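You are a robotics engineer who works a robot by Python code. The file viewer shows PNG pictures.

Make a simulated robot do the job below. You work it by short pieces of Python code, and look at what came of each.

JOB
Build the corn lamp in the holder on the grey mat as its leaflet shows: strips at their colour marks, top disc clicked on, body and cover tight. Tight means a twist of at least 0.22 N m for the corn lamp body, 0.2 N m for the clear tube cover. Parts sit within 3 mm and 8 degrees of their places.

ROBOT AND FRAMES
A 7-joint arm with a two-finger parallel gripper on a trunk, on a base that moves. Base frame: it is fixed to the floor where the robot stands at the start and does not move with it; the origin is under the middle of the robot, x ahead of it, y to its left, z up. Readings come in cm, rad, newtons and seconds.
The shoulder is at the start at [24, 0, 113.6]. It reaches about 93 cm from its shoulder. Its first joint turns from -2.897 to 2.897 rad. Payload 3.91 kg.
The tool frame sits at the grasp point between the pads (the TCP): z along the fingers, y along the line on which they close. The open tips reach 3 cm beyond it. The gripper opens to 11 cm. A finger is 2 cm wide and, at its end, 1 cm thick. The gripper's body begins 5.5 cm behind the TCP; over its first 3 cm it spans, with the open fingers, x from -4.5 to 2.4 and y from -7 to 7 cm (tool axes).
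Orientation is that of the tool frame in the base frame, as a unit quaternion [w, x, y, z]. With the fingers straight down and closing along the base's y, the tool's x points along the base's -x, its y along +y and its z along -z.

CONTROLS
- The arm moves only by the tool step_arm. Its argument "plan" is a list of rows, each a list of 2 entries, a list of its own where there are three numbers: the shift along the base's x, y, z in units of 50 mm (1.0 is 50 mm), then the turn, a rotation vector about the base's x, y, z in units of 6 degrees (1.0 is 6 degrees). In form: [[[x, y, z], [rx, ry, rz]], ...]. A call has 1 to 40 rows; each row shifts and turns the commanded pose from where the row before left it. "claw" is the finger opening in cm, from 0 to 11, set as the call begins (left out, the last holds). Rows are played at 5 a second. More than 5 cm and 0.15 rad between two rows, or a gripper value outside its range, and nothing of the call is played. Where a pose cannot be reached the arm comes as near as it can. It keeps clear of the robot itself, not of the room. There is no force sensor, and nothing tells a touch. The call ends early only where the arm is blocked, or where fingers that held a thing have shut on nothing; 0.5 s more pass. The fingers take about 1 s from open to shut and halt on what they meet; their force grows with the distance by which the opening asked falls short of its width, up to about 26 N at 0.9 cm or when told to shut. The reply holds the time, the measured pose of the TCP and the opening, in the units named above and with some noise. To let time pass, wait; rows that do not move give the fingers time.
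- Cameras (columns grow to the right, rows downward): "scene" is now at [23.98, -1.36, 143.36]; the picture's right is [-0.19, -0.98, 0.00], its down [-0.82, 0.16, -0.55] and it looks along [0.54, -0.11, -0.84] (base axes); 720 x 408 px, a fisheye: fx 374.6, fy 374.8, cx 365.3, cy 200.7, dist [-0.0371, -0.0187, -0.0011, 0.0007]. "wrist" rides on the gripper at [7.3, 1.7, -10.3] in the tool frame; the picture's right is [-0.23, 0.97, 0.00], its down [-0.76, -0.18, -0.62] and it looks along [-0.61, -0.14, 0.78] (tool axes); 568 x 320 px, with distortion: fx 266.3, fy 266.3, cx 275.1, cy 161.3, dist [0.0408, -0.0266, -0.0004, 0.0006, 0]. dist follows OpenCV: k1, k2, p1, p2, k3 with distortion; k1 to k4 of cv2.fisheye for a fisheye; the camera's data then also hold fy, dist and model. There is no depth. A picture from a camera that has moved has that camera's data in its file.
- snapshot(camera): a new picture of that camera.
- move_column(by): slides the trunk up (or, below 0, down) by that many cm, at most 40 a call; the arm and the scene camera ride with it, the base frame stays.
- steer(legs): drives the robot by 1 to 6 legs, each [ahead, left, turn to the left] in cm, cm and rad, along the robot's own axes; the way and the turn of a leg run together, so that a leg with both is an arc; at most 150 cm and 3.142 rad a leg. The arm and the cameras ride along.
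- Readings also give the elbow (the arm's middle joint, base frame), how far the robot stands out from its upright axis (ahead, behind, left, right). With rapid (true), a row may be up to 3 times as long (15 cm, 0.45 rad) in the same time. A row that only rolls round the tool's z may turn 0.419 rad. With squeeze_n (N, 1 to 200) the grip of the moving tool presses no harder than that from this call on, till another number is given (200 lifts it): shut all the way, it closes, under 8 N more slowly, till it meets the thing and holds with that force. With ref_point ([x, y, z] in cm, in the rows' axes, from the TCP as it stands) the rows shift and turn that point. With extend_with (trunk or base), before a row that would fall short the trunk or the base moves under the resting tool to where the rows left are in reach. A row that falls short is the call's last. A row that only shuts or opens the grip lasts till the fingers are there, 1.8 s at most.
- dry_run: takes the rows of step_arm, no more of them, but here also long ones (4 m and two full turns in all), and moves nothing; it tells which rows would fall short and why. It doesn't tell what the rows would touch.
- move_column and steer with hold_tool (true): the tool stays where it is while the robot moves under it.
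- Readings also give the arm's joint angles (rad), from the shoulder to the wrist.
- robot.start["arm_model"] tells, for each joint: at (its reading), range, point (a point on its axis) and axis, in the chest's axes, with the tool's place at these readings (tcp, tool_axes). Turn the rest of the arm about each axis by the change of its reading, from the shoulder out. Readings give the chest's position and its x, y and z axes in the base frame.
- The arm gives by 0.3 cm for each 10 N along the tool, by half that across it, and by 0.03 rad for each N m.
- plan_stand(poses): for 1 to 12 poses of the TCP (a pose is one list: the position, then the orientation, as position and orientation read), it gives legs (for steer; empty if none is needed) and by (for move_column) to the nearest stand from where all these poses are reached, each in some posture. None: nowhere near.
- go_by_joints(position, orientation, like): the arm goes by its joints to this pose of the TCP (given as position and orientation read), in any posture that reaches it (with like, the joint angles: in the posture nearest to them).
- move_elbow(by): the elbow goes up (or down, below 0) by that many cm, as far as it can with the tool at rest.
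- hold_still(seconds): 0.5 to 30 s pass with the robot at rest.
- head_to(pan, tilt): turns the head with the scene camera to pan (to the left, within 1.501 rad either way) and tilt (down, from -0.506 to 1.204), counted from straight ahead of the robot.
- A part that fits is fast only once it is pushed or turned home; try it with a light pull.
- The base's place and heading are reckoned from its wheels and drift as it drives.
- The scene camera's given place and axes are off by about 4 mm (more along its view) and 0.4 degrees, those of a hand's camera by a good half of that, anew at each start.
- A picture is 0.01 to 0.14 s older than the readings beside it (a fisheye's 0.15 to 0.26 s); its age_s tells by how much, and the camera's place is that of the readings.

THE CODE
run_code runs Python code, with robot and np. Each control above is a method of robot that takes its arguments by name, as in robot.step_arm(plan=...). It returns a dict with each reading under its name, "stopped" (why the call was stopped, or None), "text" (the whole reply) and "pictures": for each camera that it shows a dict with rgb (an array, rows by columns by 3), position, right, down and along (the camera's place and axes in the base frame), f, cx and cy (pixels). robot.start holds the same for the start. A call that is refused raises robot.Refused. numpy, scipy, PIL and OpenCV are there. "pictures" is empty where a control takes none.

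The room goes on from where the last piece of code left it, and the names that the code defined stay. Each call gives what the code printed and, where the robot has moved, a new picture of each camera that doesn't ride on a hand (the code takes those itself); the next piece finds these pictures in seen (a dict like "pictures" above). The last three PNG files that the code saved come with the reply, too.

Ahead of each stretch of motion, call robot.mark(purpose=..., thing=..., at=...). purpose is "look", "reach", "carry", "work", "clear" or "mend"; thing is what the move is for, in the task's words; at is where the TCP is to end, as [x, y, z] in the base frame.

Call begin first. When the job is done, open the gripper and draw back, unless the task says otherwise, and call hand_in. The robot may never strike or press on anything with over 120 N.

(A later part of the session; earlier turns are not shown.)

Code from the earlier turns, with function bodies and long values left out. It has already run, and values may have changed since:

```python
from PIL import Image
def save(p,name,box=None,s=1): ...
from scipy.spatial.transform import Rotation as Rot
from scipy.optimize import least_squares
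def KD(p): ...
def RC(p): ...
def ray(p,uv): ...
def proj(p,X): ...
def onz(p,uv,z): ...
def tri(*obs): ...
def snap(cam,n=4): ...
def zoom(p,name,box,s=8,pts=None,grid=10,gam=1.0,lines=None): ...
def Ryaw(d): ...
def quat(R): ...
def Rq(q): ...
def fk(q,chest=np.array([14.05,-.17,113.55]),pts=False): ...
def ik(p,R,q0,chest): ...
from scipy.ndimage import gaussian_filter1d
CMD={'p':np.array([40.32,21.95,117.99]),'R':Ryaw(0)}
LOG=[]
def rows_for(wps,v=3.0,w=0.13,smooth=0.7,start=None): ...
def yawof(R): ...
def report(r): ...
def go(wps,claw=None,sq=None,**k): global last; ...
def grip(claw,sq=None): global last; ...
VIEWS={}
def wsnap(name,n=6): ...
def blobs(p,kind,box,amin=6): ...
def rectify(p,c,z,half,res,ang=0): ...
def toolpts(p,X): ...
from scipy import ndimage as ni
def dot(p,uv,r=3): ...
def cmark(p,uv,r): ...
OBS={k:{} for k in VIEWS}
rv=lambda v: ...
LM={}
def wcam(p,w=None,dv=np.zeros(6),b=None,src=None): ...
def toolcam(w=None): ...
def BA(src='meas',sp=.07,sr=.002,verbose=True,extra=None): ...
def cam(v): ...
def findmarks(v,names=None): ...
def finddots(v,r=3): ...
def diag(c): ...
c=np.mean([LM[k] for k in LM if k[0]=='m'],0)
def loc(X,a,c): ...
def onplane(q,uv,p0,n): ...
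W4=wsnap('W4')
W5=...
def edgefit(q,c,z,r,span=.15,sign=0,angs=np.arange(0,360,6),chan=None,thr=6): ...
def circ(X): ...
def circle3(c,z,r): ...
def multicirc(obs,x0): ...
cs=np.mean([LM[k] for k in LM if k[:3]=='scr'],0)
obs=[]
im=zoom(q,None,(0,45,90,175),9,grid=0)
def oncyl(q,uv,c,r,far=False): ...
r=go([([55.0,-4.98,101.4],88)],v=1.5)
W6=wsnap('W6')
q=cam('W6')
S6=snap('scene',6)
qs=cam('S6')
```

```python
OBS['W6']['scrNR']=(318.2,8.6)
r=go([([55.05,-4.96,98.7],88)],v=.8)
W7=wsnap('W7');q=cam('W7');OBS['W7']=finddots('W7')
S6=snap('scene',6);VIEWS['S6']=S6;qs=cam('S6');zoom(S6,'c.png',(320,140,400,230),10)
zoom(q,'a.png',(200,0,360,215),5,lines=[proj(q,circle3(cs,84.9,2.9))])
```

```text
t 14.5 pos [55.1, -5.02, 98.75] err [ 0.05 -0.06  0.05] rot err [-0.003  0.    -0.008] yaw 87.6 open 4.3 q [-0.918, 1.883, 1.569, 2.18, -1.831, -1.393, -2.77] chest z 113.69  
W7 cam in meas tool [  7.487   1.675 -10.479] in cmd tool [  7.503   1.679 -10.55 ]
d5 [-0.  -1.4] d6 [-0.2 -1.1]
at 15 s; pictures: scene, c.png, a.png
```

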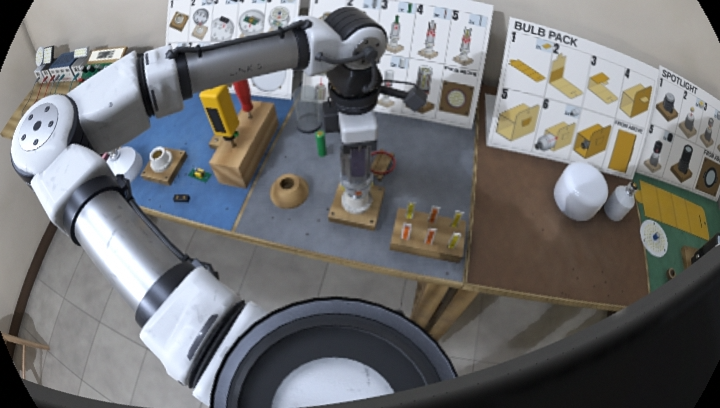

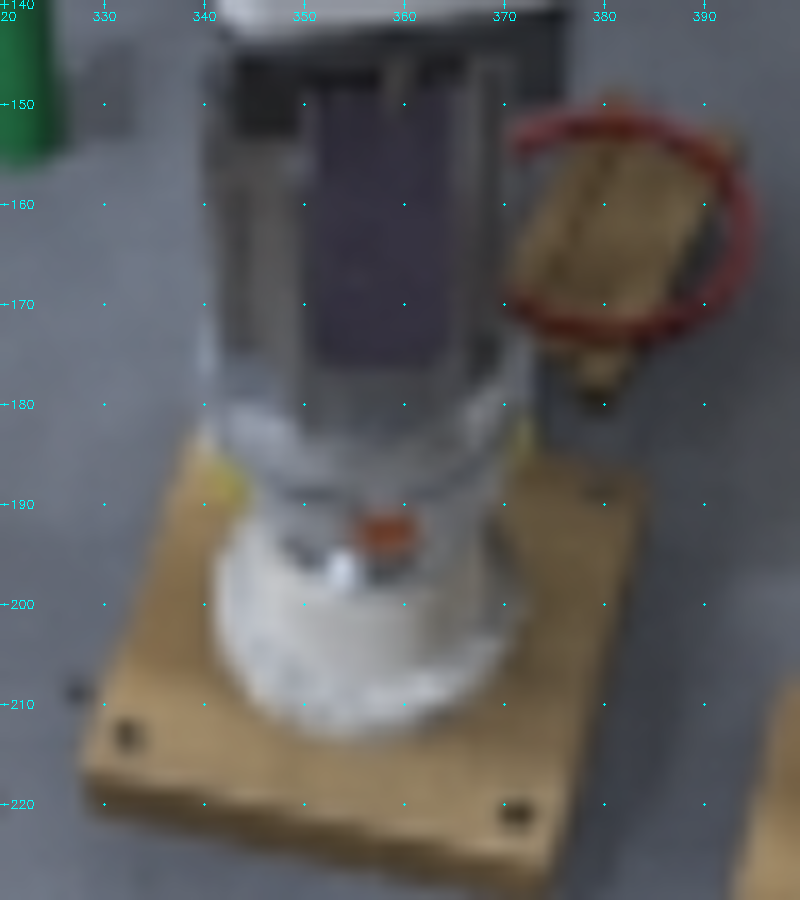

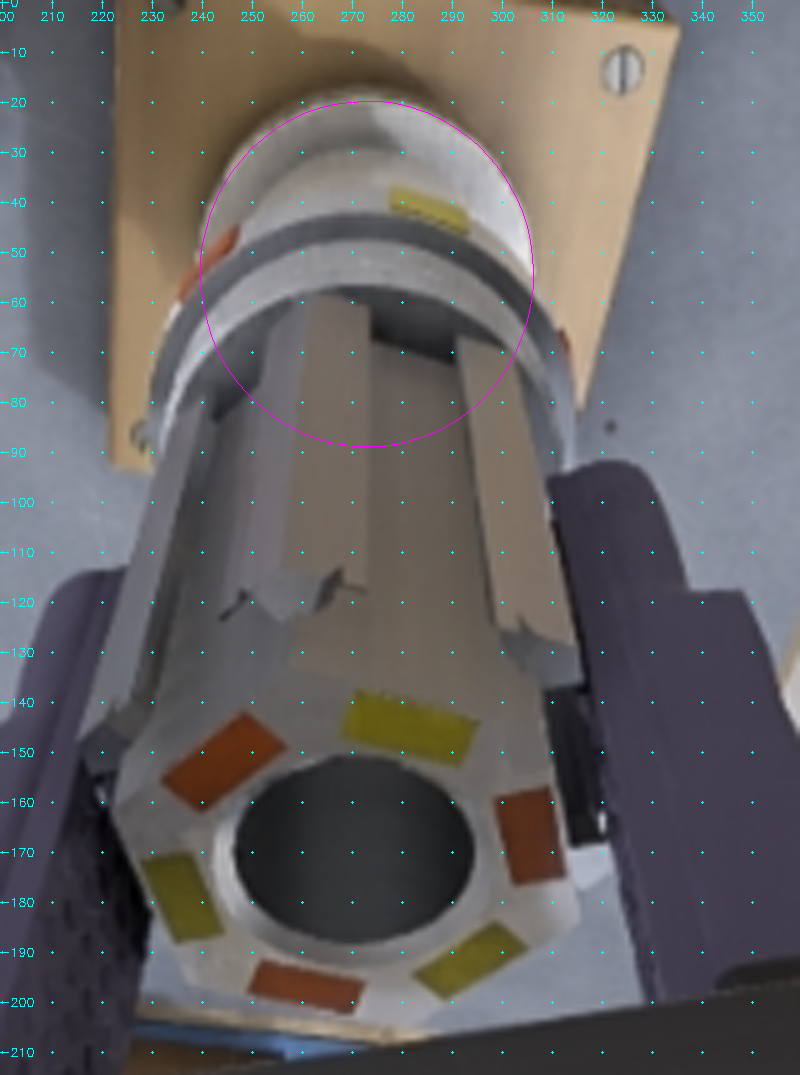

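```python
OBS['W7']['scrNR']=(324.1,13.5)
CH=np.array([6.72,2.52,113.64])
def fkerr(r,p=None,R=None):
    p=CMD['p'] if p is None else p;R=CMD['R'] if R is None else R
    T,RT=fk(r['joint angles'],CH);return np.r_[T-p,Rot.from_matrix(RT@R.T).as_rotvec()]
r=go([([55.05,-4.96,98.3],88)],v=.5,smooth=0)
W8=wsnap('W8');q=cam('W8');OBS['W8']=finddots('W8')
for p,R,r_ in LOG:print(p,np.array(r_['position'])-p,fkerr(r_,p,R),r_['chest position'])
zoom(q,'a.png',(200,0,360,215),5,lines=[proj(q,circle3(cs,84.9,2.9))])
print(OBS['W7'],OBS['W8'])
```

```text
t 15.0 pos [55.1, -5.02, 98.75] err [ 0.05 -0.06  0.45] rot err [-0.003  0.    -0.008] yaw 87.6 open 4.3 q [-0.916, 1.88, 1.571, 2.178, -1.829, -1.395, -2.77] chest z 113.7  
W8 cam in meas tool [  7.498   1.684 -10.479] in cmd tool [  7.514   1.689 -10.95 ]
d5 [ 0.1 -1.4] d6 [-0.2 -1.1] 
[ 60.6   7.9 105. ] [0.1  0.04 0.  ] [ 0.012  0.005 -0.071 -0.002  0.     0.002] [6.7, 2.52, 113.63]
[61.    7.78 96.  ] [ 0.04  0.06 -0.12] [ 0.005 -0.06  -0.173 -0.003 -0.002  0.004] [6.7, 2.52, 113.65]
[ 55.04  -4.98 104.5 ] [ 0.2   0.04 -0.02] [ 0.109 -0.054  0.029 -0.001  0.002 -0.004] [6.75, 2.56, 113.62]
[ 55.    -4.98 101.4 ] [ 0.02 -0.02  0.09] [-0.002 -0.087  0.073 -0.003  0.002 -0.006] [6.75, 2.57, 113.62]
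[55.05 -4.96 98.7 ] [ 0.05 -0.06  0.05] [ 0.099 -0.063  0.118 -0.003 -0.    -0.005] [6.81, 2.66, 113.69]
[55.05 -4.96 98.3 ] [ 0.05 -0.06  0.45] [ 0.138 -0.064  0.419 -0.002  0.001 -0.005] [6.62, 2.61, 113.7]
{'d5': (np.float64(160.1299093655589), np.float64(81.79033232628397)), 'd6': (np.float64(321.5665722379604), np.float64(84.91784702549575)), 'scrNR': (324.1, 13.5)} {'d5': (np.float64(160.20129214617404), np.float64(81.74944478094085)), 'd6': (np.float64(321.62474226804125), np.float64(84.91202749140892))}
at 15 s; pictures: scene, a.png
```

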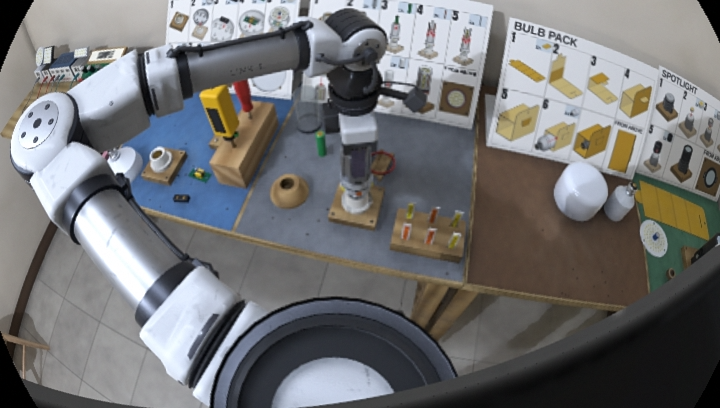

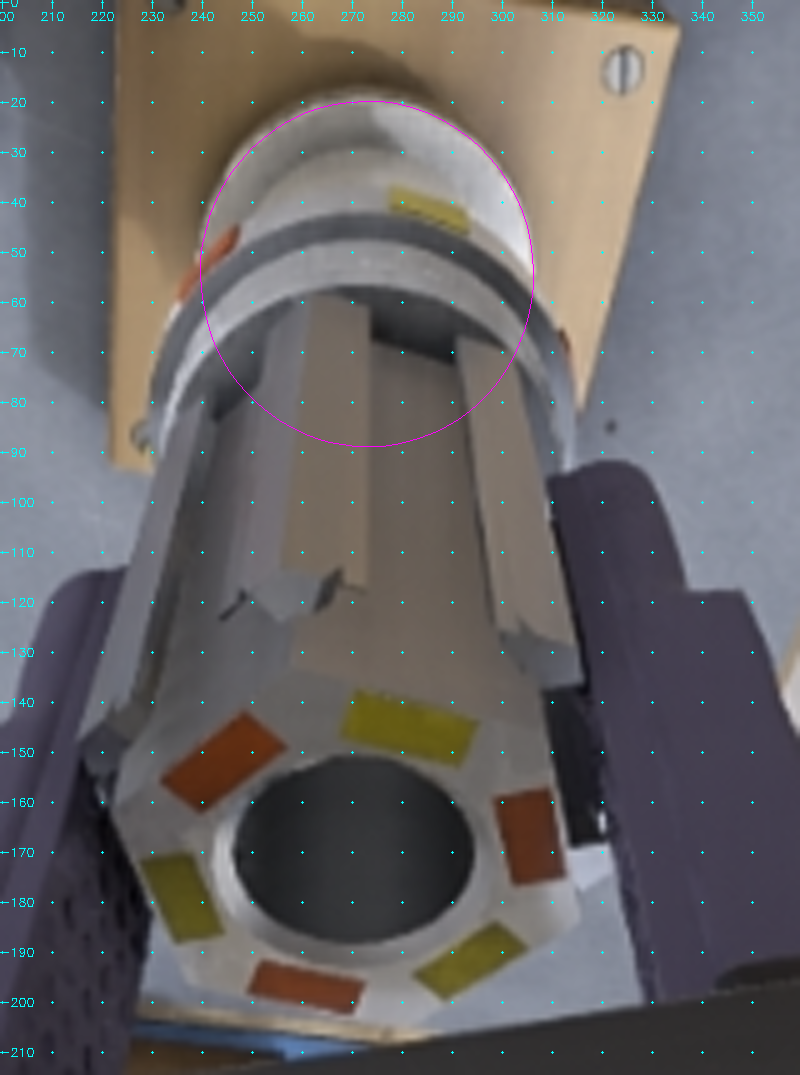

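```python
AX=np.array([55.07,-4.98])
def turn(y0,y1,z1,xy=None,w=.25,sq=None,smooth=.5):
    xy=AX if xy is None else xy;n=int(np.ceil(abs(y1-y0)/60));p0=CMD['p'].copy();p1=np.r_[xy,z1]
    return go([(p0+(p1-p0)*(i+1)/n,y0+(y1-y0)*(i+1)/n) for i in range(n)],w=w,sq=sq,smooth=smooth)
robot.mark(purpose='work',thing='corn lamp body',at=[55.07,-4.98,98.2])
r=turn(88,-24,98.35,w=.145)
print(fkerr(r))
W9=wsnap('W9');OBS['W9']=finddots('W9');save(W9,'a.png',None,2.5)
```

```text
t 18.3 pos [55.17, -4.93, 98.81] err [0.1  0.05 0.46] rot err [ 0.002 -0.     0.002] yaw -23.9 open 4.3 q [-0.911, 1.731, 1.496, 2.18, -1.747, -1.543, -0.857] chest z 113.66  
[0.029 0.051 0.296 0.002 0.003 0.004]
W9 cam in meas tool [  7.345   1.678 -10.304] in cmd tool [  7.273   1.731 -10.77 ]
d7 [2.4 0.3] d8 [2.3 0.2] scrFL [1.8 0.2] scrNR [1.6 0.3]
at 18 s; pictures: scene, a.png
```

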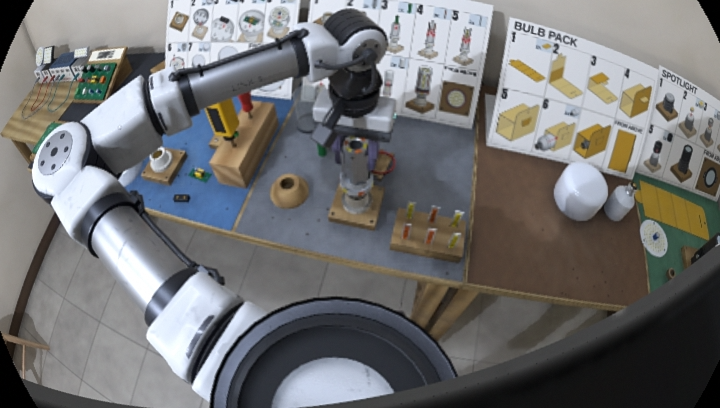

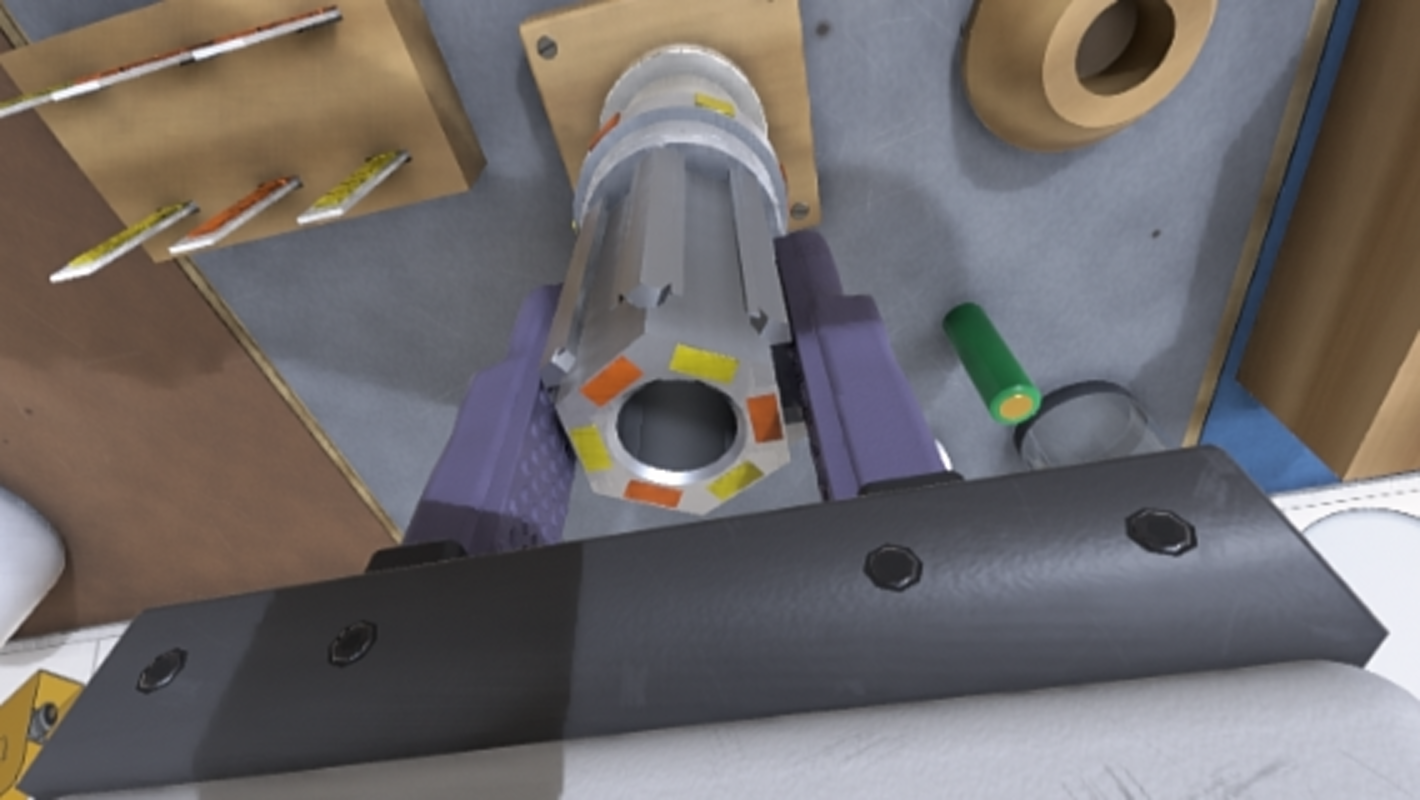

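```python
OBS['W9']['green']=cmark(W9,(406,162.5),8)
r=turn(-24,-135,98.25,w=.145)
print(fkerr(r))
W10=wsnap('W10');OBS['W10']=finddots('W10');save(W10,'a.png',None,2.5)
```

```text
t 21.8 pos [55.11, -5.03, 98.54] err [ 0.04 -0.05  0.29] rot err [ 0.001 -0.002  0.   ] yaw -135.0 open 4.3 q [-0.899, 1.618, 1.442, 2.182, -1.682, -1.649, 1.066] chest z 113.71  
[ 0.08  -0.022  0.246  0.001 -0.001  0.   ]
W10 cam in meas tool [  7.287   1.822 -10.425] in cmd tool [  7.262   1.874 -10.73 ]
d3 [ 1.3 -1.2] d4 [ 1.3 -1.3] d6 [ 0.7 -1.2] scrFR [ 0.9 -1.2] scrNL [ 1.4 -2.1]
at 22 s; pictures: scene, a.png
```

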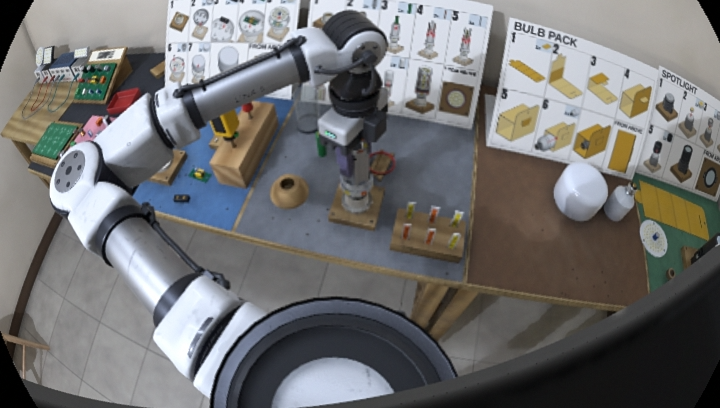

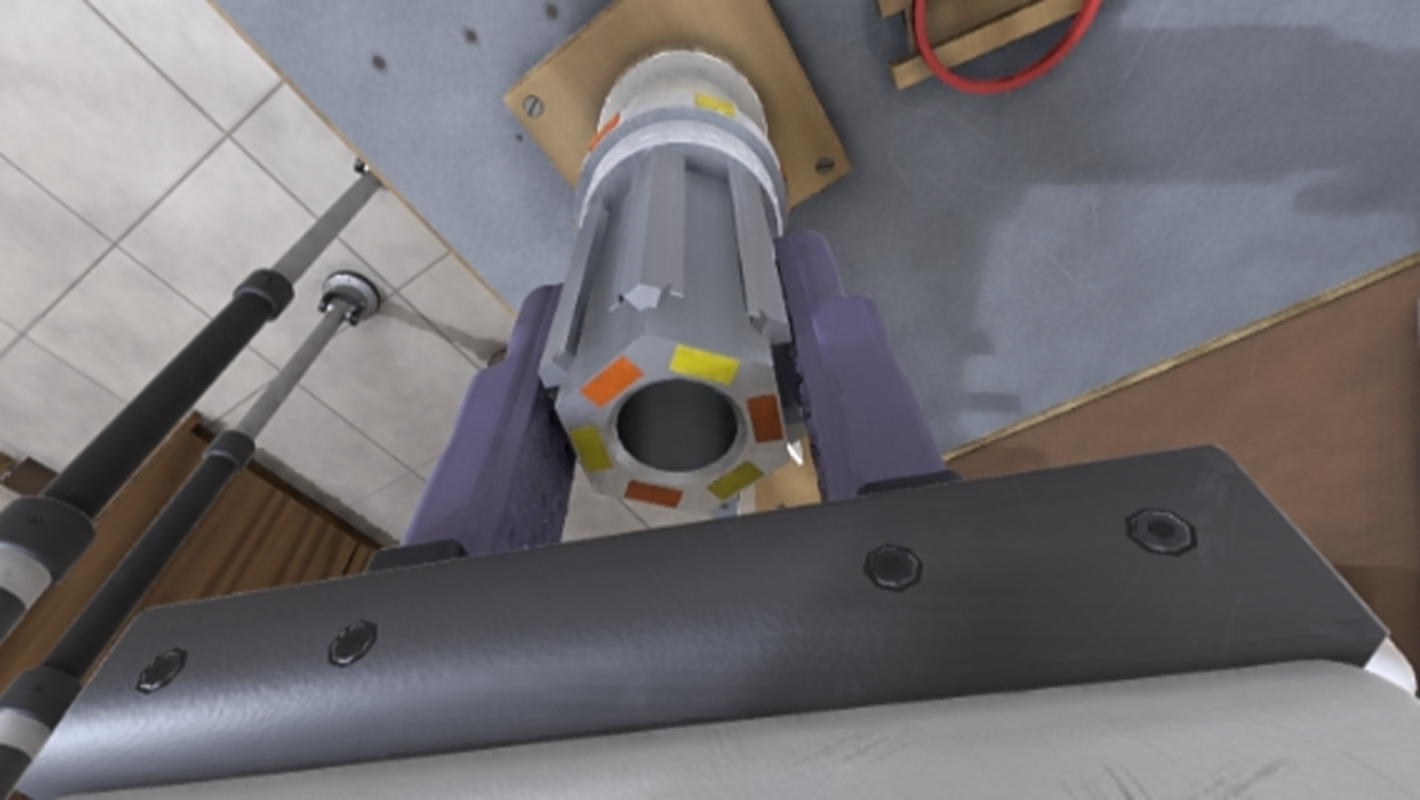

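```python
def lag(r): return Rot.from_matrix(Rq(r['orientation'])@CMD['R'].T).as_rotvec()[2],fkerr(r)[5]
Y=-135
for i in range(3):
    r=turn(Y,Y-35,CMD['p'][2]-.02,w=.145,smooth=0);Y-=35;print(lag(r),fkerr(r))
    if np.mean(lag(r))>.008 or r['stopped'] or r['opening']>4.36:break
W11=wsnap('W11');OBS['W11']=finddots('W11');save(W11,'a.png',None,2.5)
```

```text
t 23.1 pos [55.11, -5.04, 98.5] err [ 0.04 -0.06  0.27] rot err [ 0.    -0.002  0.006] yaw -169.7 open 4.3 q [-0.897, 1.597, 1.429, 2.182, -1.672, -1.67, 1.669] chest z 113.66  
(np.float64(0.005700481303581556), np.float64(0.006359380806707656)) [ 0.095 -0.019  0.338 -0.001 -0.002  0.006]
t 24.5 pos [55.21, -4.92, 98.61] err [0.14 0.06 0.4 ] rot err [-0.001 -0.004 -0.001] yaw 154.9 open 4.3 q [-0.895, 1.571, 1.424, 2.183, -1.653, -1.689, 2.285] chest z 113.84  
(np.float64(-0.0012225439219264304), np.float64(0.00030548747118829944)) [ 0.125  0.012  0.057 -0.001 -0.003  0.   ]
t 25.8 pos [55.2, -4.93, 98.57] err [0.13 0.05 0.38] rot err [-0.004 -0.002  0.007] yaw 120.4 open 4.3 q [-0.892, 1.555, 1.41, 2.183, -1.649, -1.709, 2.889] chest z 113.74  
(np.float64(0.007169200085005492), np.float64(0.004844133731409732)) [ 0.082 -0.009  0.269 -0.002 -0.002  0.005]
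W11 cam in meas tool [  7.389   1.849 -10.318] in cmd tool [  7.378   1.661 -10.73 ]
d5 [-1.7 -0.5] d7 [-1.3 -0.7]
at 26 s; pictures: scene, a.png
```

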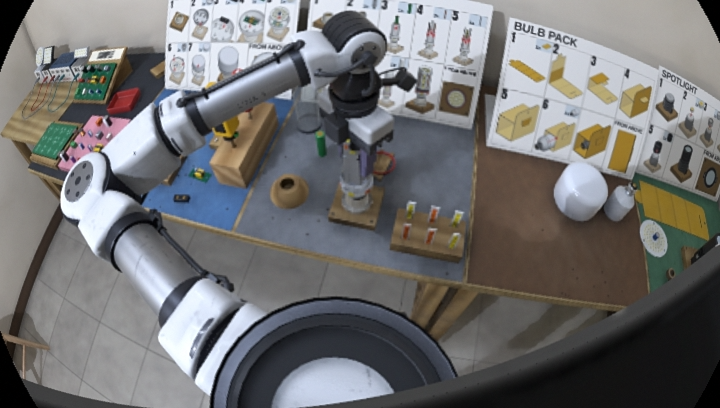

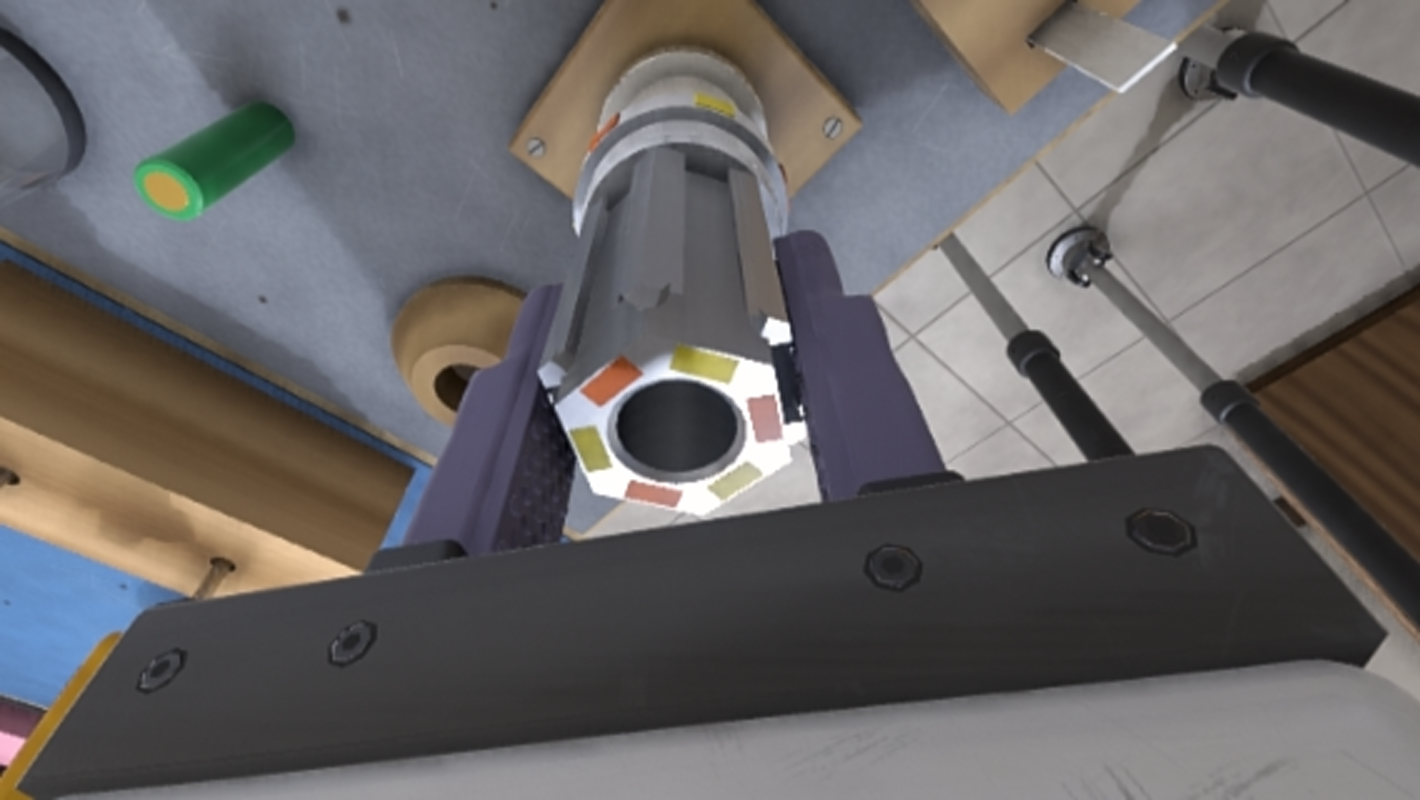

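```python
def screwpt(q,uv,r):
    im=q['rgb'].astype(float);g=(im[...,0]-im[...,2])/(im.sum(2)+10);u,v=uv
    Y_,X_=np.mgrid[:g.shape[0],:g.shape[1]]
    for it in range(4):
        d=np.hypot(X_-u,Y_-v);ring=g[(d>r)&(d<r+1)];bg=np.median(ring);w=np.clip(bg-g,0,None)*(d<=r)
        if w.max()<.06:return None
        w=np.clip(w/w.max()-.25,0,.5);u,v=(w*X_).sum()/w.sum(),(w*Y_).sum()/w.sum()
    if bg<.09 or ring.min()<.55*bg:return None
    return (u,v)
_fd=finddots
def findall(v):
    o={k:x for k,x in _fd(v).items() if k[0]=='d'};q=cam(v)
    for k in LM:
        if k[:3]=='scr':
            dd=LM[k]-q['position']
            if dd@q['along']<.6*np.linalg.norm(dd):continue
            uv=proj(q,LM[k]);rr=.56*q['f']/(dd@q['along'])
            if not(rr+1<uv[0]<567-rr and rr+1<uv[1]<319-rr):continue
            s=screwpt(q,uv,rr)
            if s and np.hypot(*(s-uv))<3.5:o[k]=s;print(k,(s-uv).round(1),end=' ')
    print('|',v);return o
for v in('W6','W7','W8','W9','W10','W11'):
    g=OBS[v].get('green');OBS[v]=findall(v)
    if g:OBS[v]['green']=g
OBS['W11']['green']=cmark(W11,(66,76),12)
for v in('W7','W8'):OBS[v]['green']=cmark(VIEWS[v],proj(cam(v),LM['green']),8)
BA()
for v in('W6','W7','W8','W9','W10','W11'):q=cam(v);print(v,q['T'],q['RT'][:,2])
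print(np.mean([LM[k] for k in LM if k[:3]=='scr'],0),LM['green'],LM['d1'])
```

```text
d5 [-0.6 -0.3] d6 [-0.1 -0.1] scrNR [-1.  -1.7] 
| W6
d5 [-0.  -1.4] d6 [-0.2 -1.1] 
| W7
d5 [ 0.1 -1.4] d6 [-0.2 -1.1] 
scrNR [-0.2 -1.9] | W8
d7 [2.4 0.3] d8 [2.3 0.2] scrFL [1.8 0.2] scrNR [1.6 0.3] 
scrNR [ 1.7 -0.1] | W9
d3 [ 1.3 -1.2] d4 [ 1.3 -1.3] d6 [ 0.7 -1.2] scrFR [ 0.9 -1.2] scrNL [ 1.4 -2.1] 
scrFR [ 0.8 -1.8] scrNL [ 1.2 -1.6] | W10
d5 [-1.7 -0.5] d7 [-1.3 -0.7] 
scrFL [-1.8 -0.6] scrNR [-1. -1.] | W11
W2 rms 0.10 max 0.19 mY1 [-0.03 -0.01 -0.02 -0.04  0.05  0.02]
S0 rms 0.11 max 0.26 mO1 
S1 rms 0.17 max 0.31 d2 
W0 rms 0.14 max 0.40 d6 [ 0.02 -0.01  0.02  0.1  -0.06 -0.01]
W1 rms 0.09 max 0.22 mO3 [ 0.01  0.05  0.01  0.11 -0.02  0.01]
W3 rms 0.07 max 0.13 mY3 [ 0.03 -0.02 -0.02  0.01 -0.06  0.06]
W5 rms 0.02 max 0.03 d5 [-0.01 -0.02 -0.01 -0.03  0.03 -0.03]
W6 rms 0.06 max 0.13 d6 [ 0.    0.01 -0.06 -0.01  0.01  0.04]
W7 rms 0.04 max 0.07 green [ 0.02  0.04  0.07  0.06 -0.09  0.06]
W8 rms 0.05 max 0.09 d6 [ 0.03  0.05  0.07  0.06 -0.09  0.05]
W9 rms 0.05 max 0.07 d8 [-0.03 -0.07 -0.08 -0.13  0.1  -0.01]
W10 rms 0.07 max 0.13 scrFR [ 0.01  0.02  0.07  0.05 -0.03 -0.07]
W11 rms 0.09 max 0.20 d7 [-0.05 -0.04 -0.04  0.05  0.09 -0.08]
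finger [ 0.2 -0.7  0.5  1.  -0.4 -0.7 -0.1 -0.2  0.1 -0.8] 0.08345642308850296
meas cost 37.3686246965719 {'w': array([-0.085,  0.177,  0.312, -0.006,  0.002, -0.003]), 's': array([-0.104, -0.19 , -0.09 ,  0.001,  0.002, -0.007]), 'b': array([-0.064,  0.053, -0.001])}
W6 [ 55.022  -4.986 101.434] [-0.003 -0.003 -1.   ]
W7 [55.12  -4.976 98.824] [ 0.001 -0.002 -1.   ]
W8 [55.128 -4.973 98.82 ] [ 0.001 -0.002 -1.   ]
W9 [55.144 -5.004 98.733] [-0.001  0.001 -1.   ]
W10 [55.12  -5.007 98.615] [ 0.002  0.001 -1.   ]
W11 [55.15  -4.973 98.529] [ 0.002 -0.003 -1.   ]
[55.152 -4.993 84.256] [69.955 -0.016 88.554] [55.675 11.6   82.172]
at 26 s; pictures: none, as the robot has not moved
```

```python
AX=np.array([55.11,-4.99])
def roll(deg,claw=None,step=22,lead=False,sq=None):
    global last
    n=int(np.ceil(abs(deg)/step))+ (1 if abs(deg)>60 else 0);w=np.ones(n)
    if abs(deg)>60:w[0]=w[-1]=.5
    w*=deg/w.sum();rows=([[[0,0,0],[0,0,0]]] if lead else [])+[[[0,0,0],[0,0,float(x)/6]] for x in w]
    a={} if claw is None else {'claw':claw}
    if sq:a['squeeze_n']=sq
    r=robot.step_arm(plan=rows,**a);CMD['R']=rv([0,0,np.radians(deg)])@CMD['R'];last=r;report(r);return r
r=roll(300,claw=6.3,lead=True);Y=60
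if not r['stopped']:
    W12=wsnap('W12');save(W12,'a.png',None,2.5)
```

```text
t 29.8 pos [55.0, -4.87, 98.05] err [-0.07  0.11 -0.14] rot err [0.003 0.002 0.   ] yaw 60.0 open 6.31 q [-0.915, 1.819, 1.557, 2.187, -1.784, -1.445, -2.307] chest z 113.73  
W12 cam in meas tool [  7.537   1.608 -10.5  ] in cmd tool [  7.498   1.687 -10.35 ]
at 30 s; pictures: scene, a.png
```

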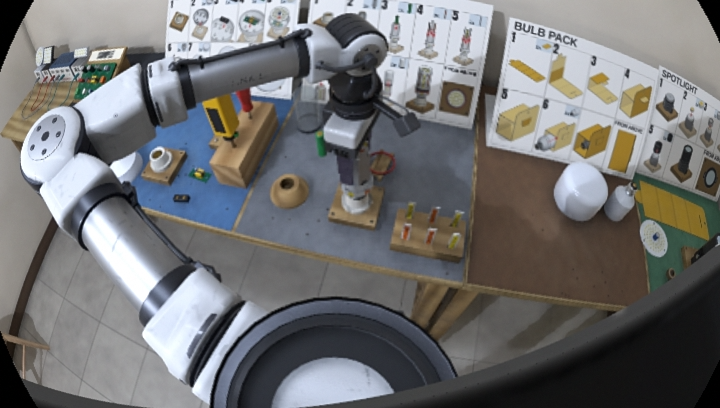

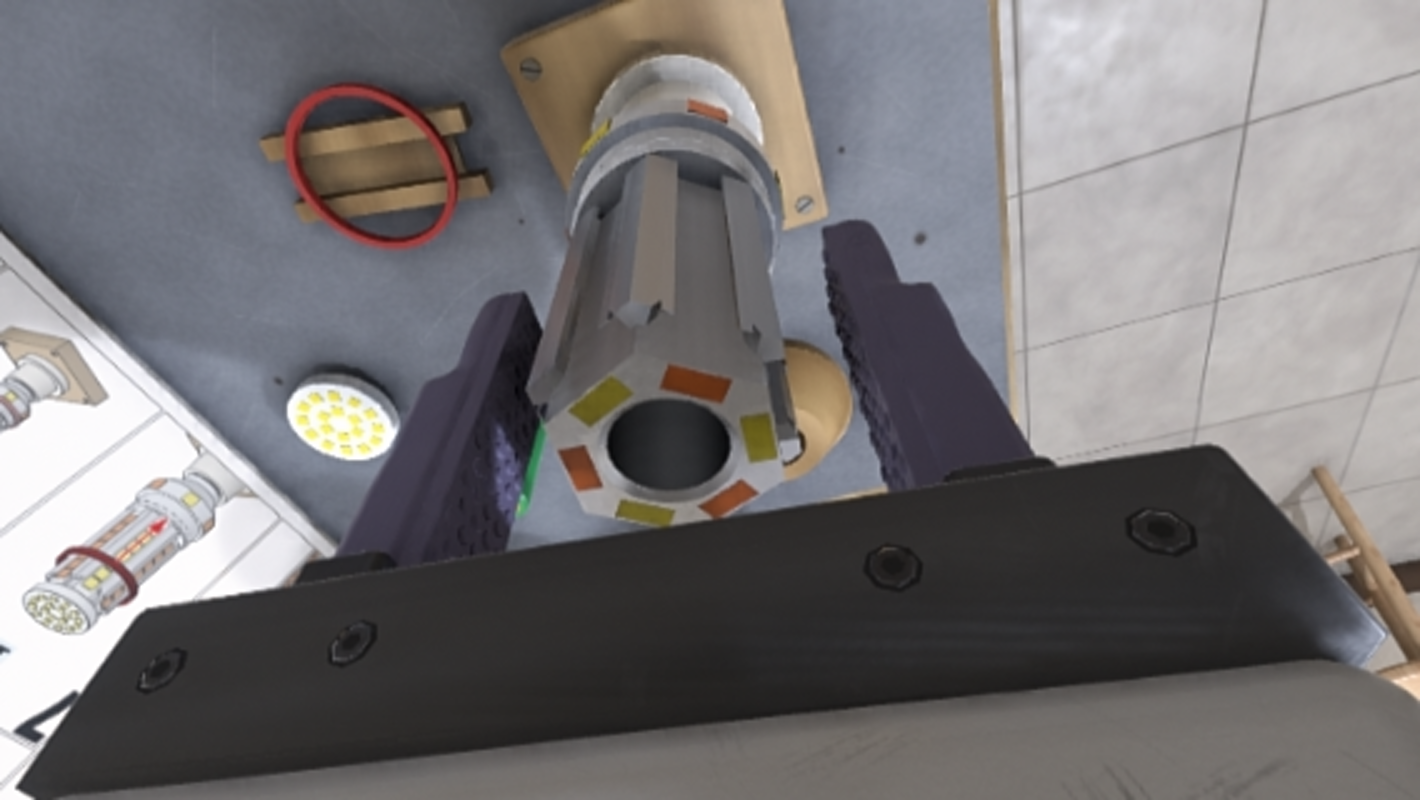

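```python
OBS['W12']=findall('W12')
r=grip(0,200);print(lag(r))
for i in range(10):
    r=turn(Y,Y-28,CMD['p'][2]-.028,w=.125,smooth=0);Y-=28;print(Y,np.array(lag(r)),fkerr(r))
    if np.mean(lag(r))>.011 or r['stopped'] or r['opening']>4.33:break
W13=wsnap('W13');OBS['W13']=findall('W13');save(W13,'a.png',None,2.5)
```

```text
d4 [ 0.3 -0.1] d6 [ 0.3 -0. ] scrFR [ 0.5 -0. ] scrNL [ 0.1 -0.6] 
scrFR [0.8 0.5] scrNL [0.4 0.1] | W12
t 31.0 pos [55.16, -4.97, 98.08] err [ 0.09  0.01 -0.11] rot err [ 0.001 -0.002 -0.003] yaw 59.8 open 4.32 q [-0.915, 1.817, 1.555, 2.185, -1.78, -1.443, -2.306] chest z 113.72  
(np.float64(-0.0027057136369288545), np.float64(0.0003837543463022472))
t 32.3 pos [55.14, -4.96, 98.05] err [ 0.03   0.03  -0.112] rot err [ 0.002 -0.001  0.005] yaw 32.3 open 4.32 q [-0.913, 1.777, 1.534, 2.185, -1.759, -1.484, -1.833] chest z 113.57  
32 [0.005 0.007] [-0.017  0.024 -0.049  0.002 -0.001  0.007]
t 33.5 pos [55.05, -5.11, 97.97] err [-0.06  -0.12  -0.164] rot err [ 0.    -0.002 -0.002] yaw 3.9 open 4.32 q [-0.913, 1.738, 1.518, 2.187, -1.737, -1.517, -1.344] chest z 113.73  
4 [-0.002  0.   ] [-0.058  0.039 -0.168  0.    -0.001  0.   ]
t 34.6 pos [55.05, -5.09, 97.95] err [-0.06  -0.1   -0.156] rot err [-0.    -0.002 -0.   ] yaw -24.0 open 4.32 q [-0.911, 1.714, 1.503, 2.187, -1.724, -1.543, -0.86] chest z 113.66  
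-24 [-0.  0.] [-0.036  0.024 -0.043  0.001 -0.002  0.   ]
t 35.7 pos [55.07, -5.07, 97.92] err [-0.04  -0.08  -0.158] rot err [ 0.001 -0.003 -0.001] yaw -52.1 open 4.32 q [-0.909, 1.682, 1.489, 2.187, -1.707, -1.573, -0.375] chest z 113.67  
-52 [-0.001  0.   ] [-0.041  0.042 -0.094  0.001 -0.001  0.   ]
t 36.9 pos [55.11, -4.93, 97.98] err [ 0.    0.06 -0.07] rot err [-0.003 -0.003 -0.   ] yaw -80.0 open 4.32 q [-0.908, 1.653, 1.478, 2.185, -1.691, -1.599, 0.113] chest z 113.89  
-80 [-0.     0.001] [ 0.031  0.125 -0.19   0.    -0.     0.001]
t 38.1 pos [55.12, -4.93, 97.95] err [ 0.01   0.06  -0.072] rot err [-0.003 -0.002 -0.001] yaw -108.1 open 4.32 q [-0.906, 1.627, 1.466, 2.187, -1.676, -1.621, 0.599] chest z 113.86  
-108 [-0.001 -0.001] [ 0.009  0.073 -0.216 -0.002 -0.002 -0.001]
t 39.3 pos [55.13, -4.95, 97.85] err [ 0.02   0.04  -0.144] rot err [-0.004 -0.001  0.001] yaw -136.0 open 4.32 q [-0.902, 1.602, 1.457, 2.185, -1.663, -1.642, 1.084] chest z 113.85  
-136 [0.001 0.002] [ 0.045  0.013 -0.317 -0.004  0.     0.002]
t 40.5 pos [55.14, -4.97, 97.83] err [ 0.03   0.02  -0.136] rot err [-0.002  0.002 -0.   ] yaw -164.0 open 4.32 q [-0.899, 1.595, 1.44, 2.183, -1.667, -1.662, 1.573] chest z 113.42  
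-164 [-0.    -0.001] [ 0.033  0.019  0.181 -0.002  0.001 -0.001]
t 41.7 pos [55.14, -5.0, 97.8] err [ 0.03  -0.01  -0.138] rot err [-0.002  0.    -0.001] yaw 167.9 open 4.32 q [-0.897, 1.567, 1.445, 2.185, -1.642, -1.674, 2.058] chest z 114.05  
-192 [-0.001  0.002] [ 0.039 -0.001 -0.477 -0.002  0.001  0.002]
t 42.8 pos [55.07, -5.05, 97.73] err [-0.04 -0.06 -0.18] rot err [ 0.     0.    -0.002] yaw 139.9 open 4.32 q [-0.895, 1.552, 1.44, 2.185, -1.632, -1.689, 2.548] chest z 114.08  
-220 [-0.002 -0.001] [ 0.046  0.034 -0.548  0.     0.001 -0.001]
W13 cam in meas tool [  7.479   1.765 -10.45 ] in cmd tool [  7.482   1.854 -10.27 ]
d7 [ 1.4 -0.4] 
scrFL [ 1.3 -0.1] | W13
at 43 s; pictures: scene, a.png
```

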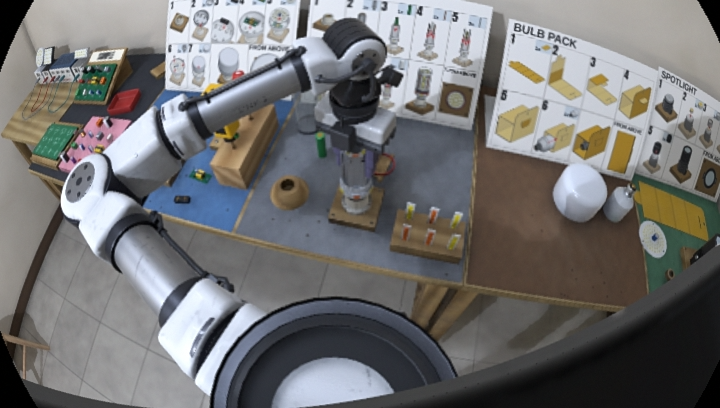

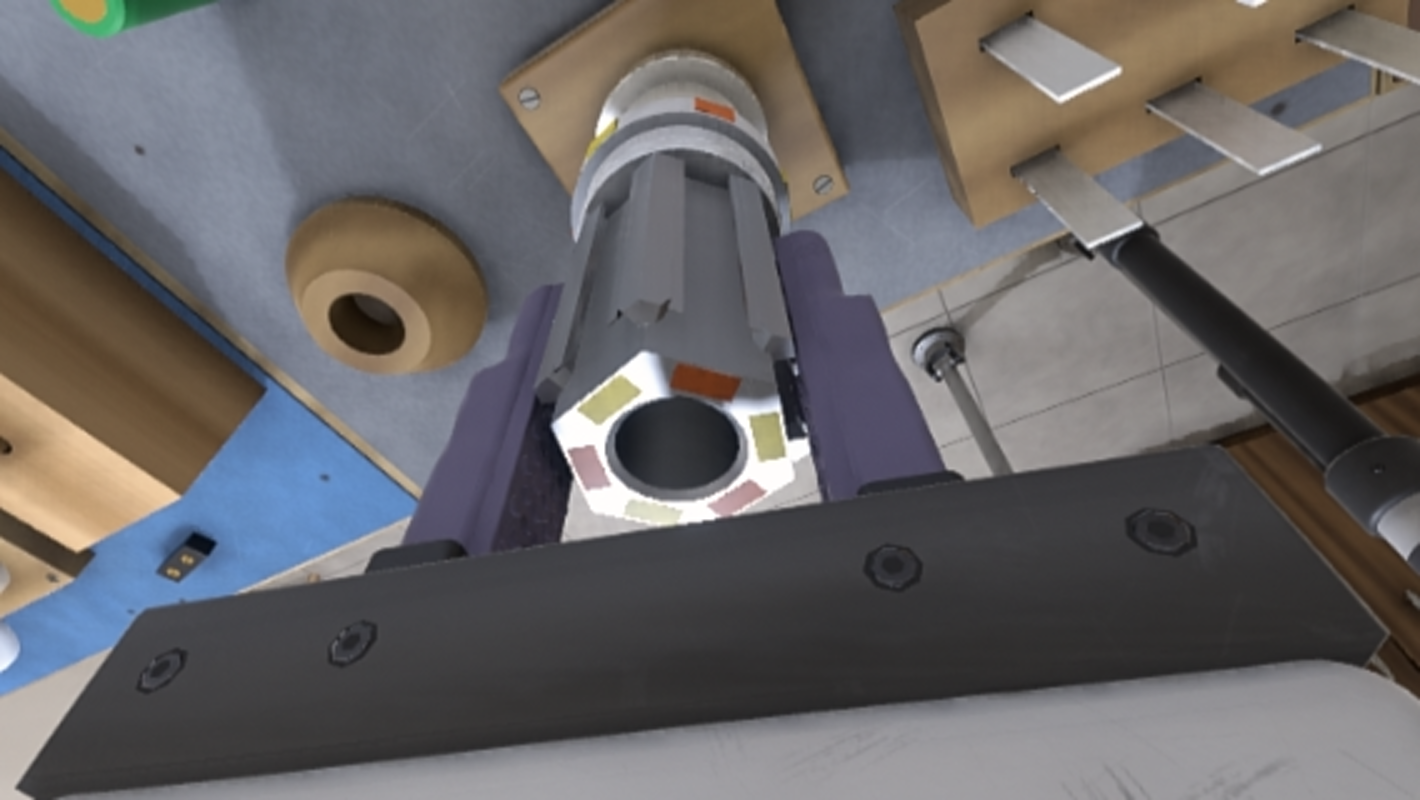

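```python
def tight(r,o=4.35): return np.mean(lag(r))>.011 or r['stopped'] or r['opening']>o
r=turn(Y,Y-20,CMD['p'][2]-.02,w=.125,smooth=0);Y-=20;print(Y,np.array(lag(r)))
if not tight(r):
    r=roll(300,claw=6.3,lead=True);Y+=300
    W14=wsnap('W14');OBS['W14']=findall('W14')
    r=grip(0,200)
    for i in range(7):
        r=turn(Y,Y-41,CMD['p'][2]-.04,w=.145,smooth=0);Y-=41;print(Y,np.array(lag(r)))
        if tight(r):break
W15=wsnap('W15');OBS['W15']=findall('W15');save(W15,'a.png',None,2.5)
```

```text
t 43.8 pos [55.06, -5.06, 97.71] err [-0.05 -0.07 -0.18] rot err [ 0.002 -0.001 -0.003] yaw 119.8 open 4.32 q [-0.894, 1.555, 1.431, 2.185, -1.641, -1.695, 2.899] chest z 113.74  
-240 [-0.003 -0.004]
t 47.8 pos [55.13, -4.99, 97.7] err [ 0.02  0.   -0.19] rot err [0.002 0.001 0.004] yaw 60.3 open 6.3 q [-0.913, 1.792, 1.555, 2.189, -1.759, -1.457, -2.318] chest z 113.76  
W14 cam in meas tool [  7.414   1.684 -10.455] in cmd tool [  7.422   1.615 -10.26 ]
d4 [ 0.4 -0.5] d6 [ 0.3 -0.5] scrFR [ 0.7 -0.2] scrNL [-0.1 -1. ] 
scrFR [-0.1 -0.6] | W14
t 49.2 pos [55.16, -5.0, 97.72] err [ 0.05 -0.01 -0.17] rot err [0.    0.    0.003] yaw 60.2 open 4.3 q [-0.913, 1.791, 1.553, 2.187, -1.759, -1.457, -2.316] chest z 113.77  
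t 50.6 pos [55.15, -5.0, 97.68] err [ 0.04 -0.01 -0.17] rot err [-0.002 -0.    -0.002] yaw 18.9 open 4.3 q [-0.911, 1.738, 1.527, 2.187, -1.731, -1.508, -1.604] chest z 113.71  
19 [-0.002 -0.002]
t 51.9 pos [55.16, -4.97, 97.5] err [ 0.05  0.02 -0.31] rot err [-0.002  0.     0.004] yaw -21.8 open 4.3 q [-0.909, 1.703, 1.51, 2.185, -1.716, -1.543, -0.899] chest z 113.71  
-22 [0.004 0.005]
t 53.3 pos [55.27, -5.14, 97.67] err [ 0.16 -0.15 -0.1 ] rot err [-0.004 -0.002  0.013] yaw -62.3 open 4.98 q [-0.906, 1.658, 1.485, 2.187, -1.691, -1.585, -0.197] chest z 113.58  
-63 [0.013 0.011]
W15 cam in meas tool [  7.467   1.638 -10.293] in cmd tool [  7.327   1.612 -10.16 ]
d5 [0.7 0.7] scrFL [0.6 0.9] scrNR [1.  1.4] 
scrFL [0.8 0.9] scrNR [0.8 1. ] | W15
at 53 s; pictures: scene, a.png
```

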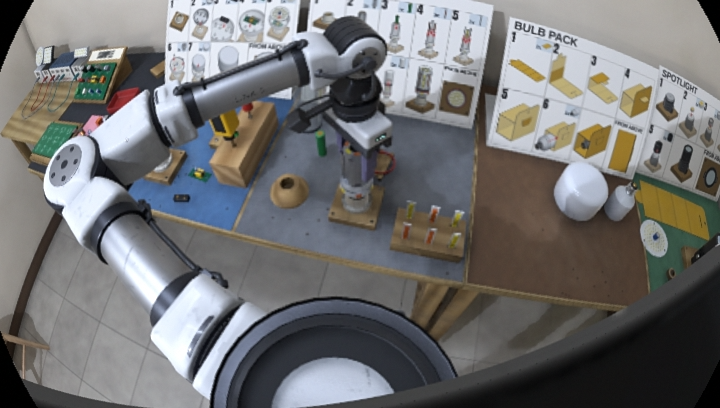

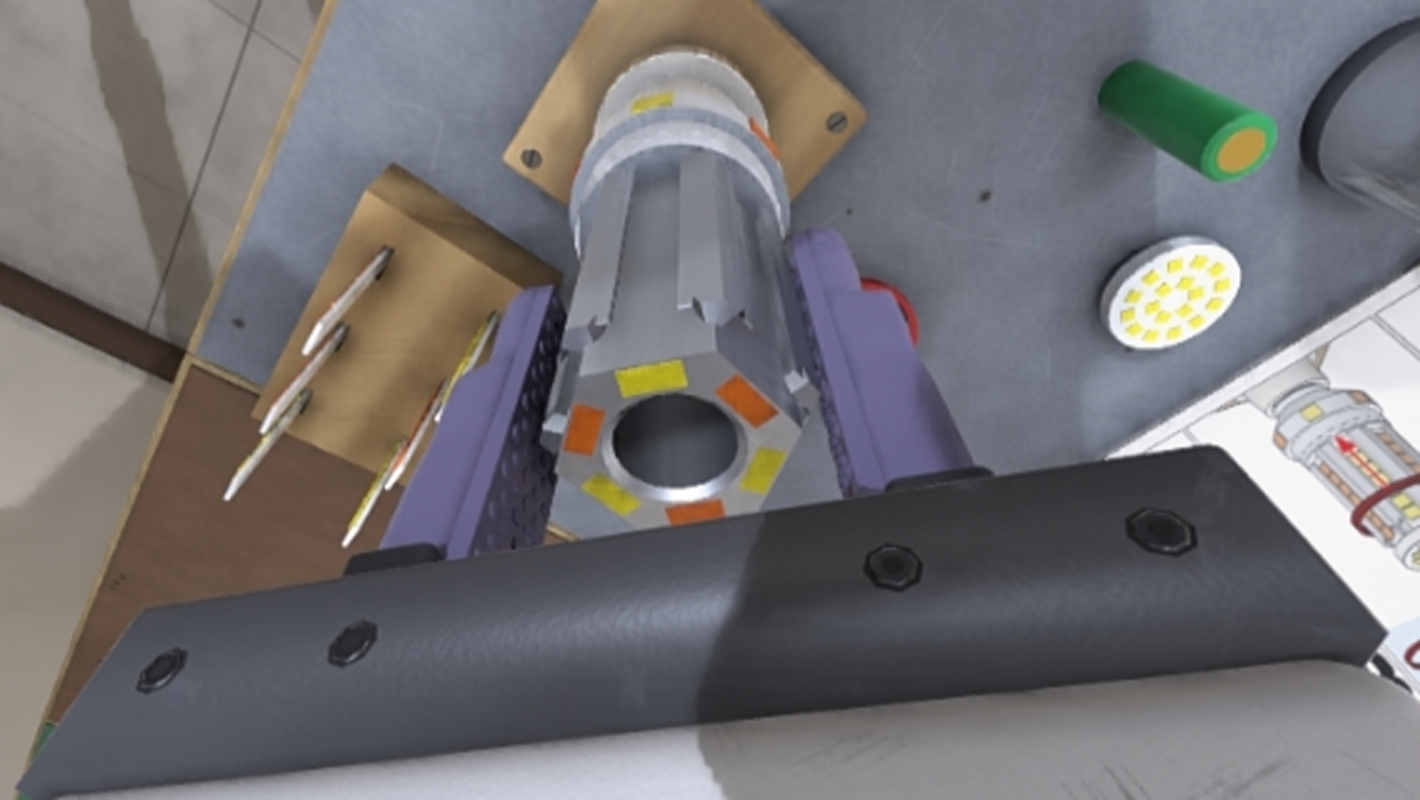

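```python
OBS['W15']['green']=cmark(W15,(496.5,59.5),13)
zoom(W15,'a.png',(208,105,330,215),10,gam=.8)
im=zoom(W12,None,(0,125,170,270),7,grid=0);Image.fromarray(np.rot90(im,2)).save('b.png')
zoom(W13,'c.png',(380,0,568,110),7)
BA(verbose=False)
g=LM['green'];print(g)
for v in('W3','W11','W15'):
    q=cam(v);e=edgefit(q,g,g[2]-.05,.92,.2,-1,chan=[-.5,1,-.5]);print(v,circ(onz(q,e,g[2]-.05)))
```

```text
meas cost 40.44544054618049 {'w': array([-0.077,  0.178,  0.306, -0.006,  0.002, -0.003]), 's': array([-0.105, -0.193, -0.081,  0.001,  0.002, -0.008]), 'b': array([-0.063,  0.05 , -0.001])}
[69.957 -0.027 88.562]
W3 (array([69.901, -0.003,  0.941]), np.float64(0.018348188554612288), 54)
W11 (array([69.906, -0.04 ,  0.943]), np.float64(0.04314667969487414), 59)
W15 (array([69.898, -0.021,  0.943]), np.float64(0.028243194160891032), 52)
at 53 s; pictures: a.png, b.png, c.png
```

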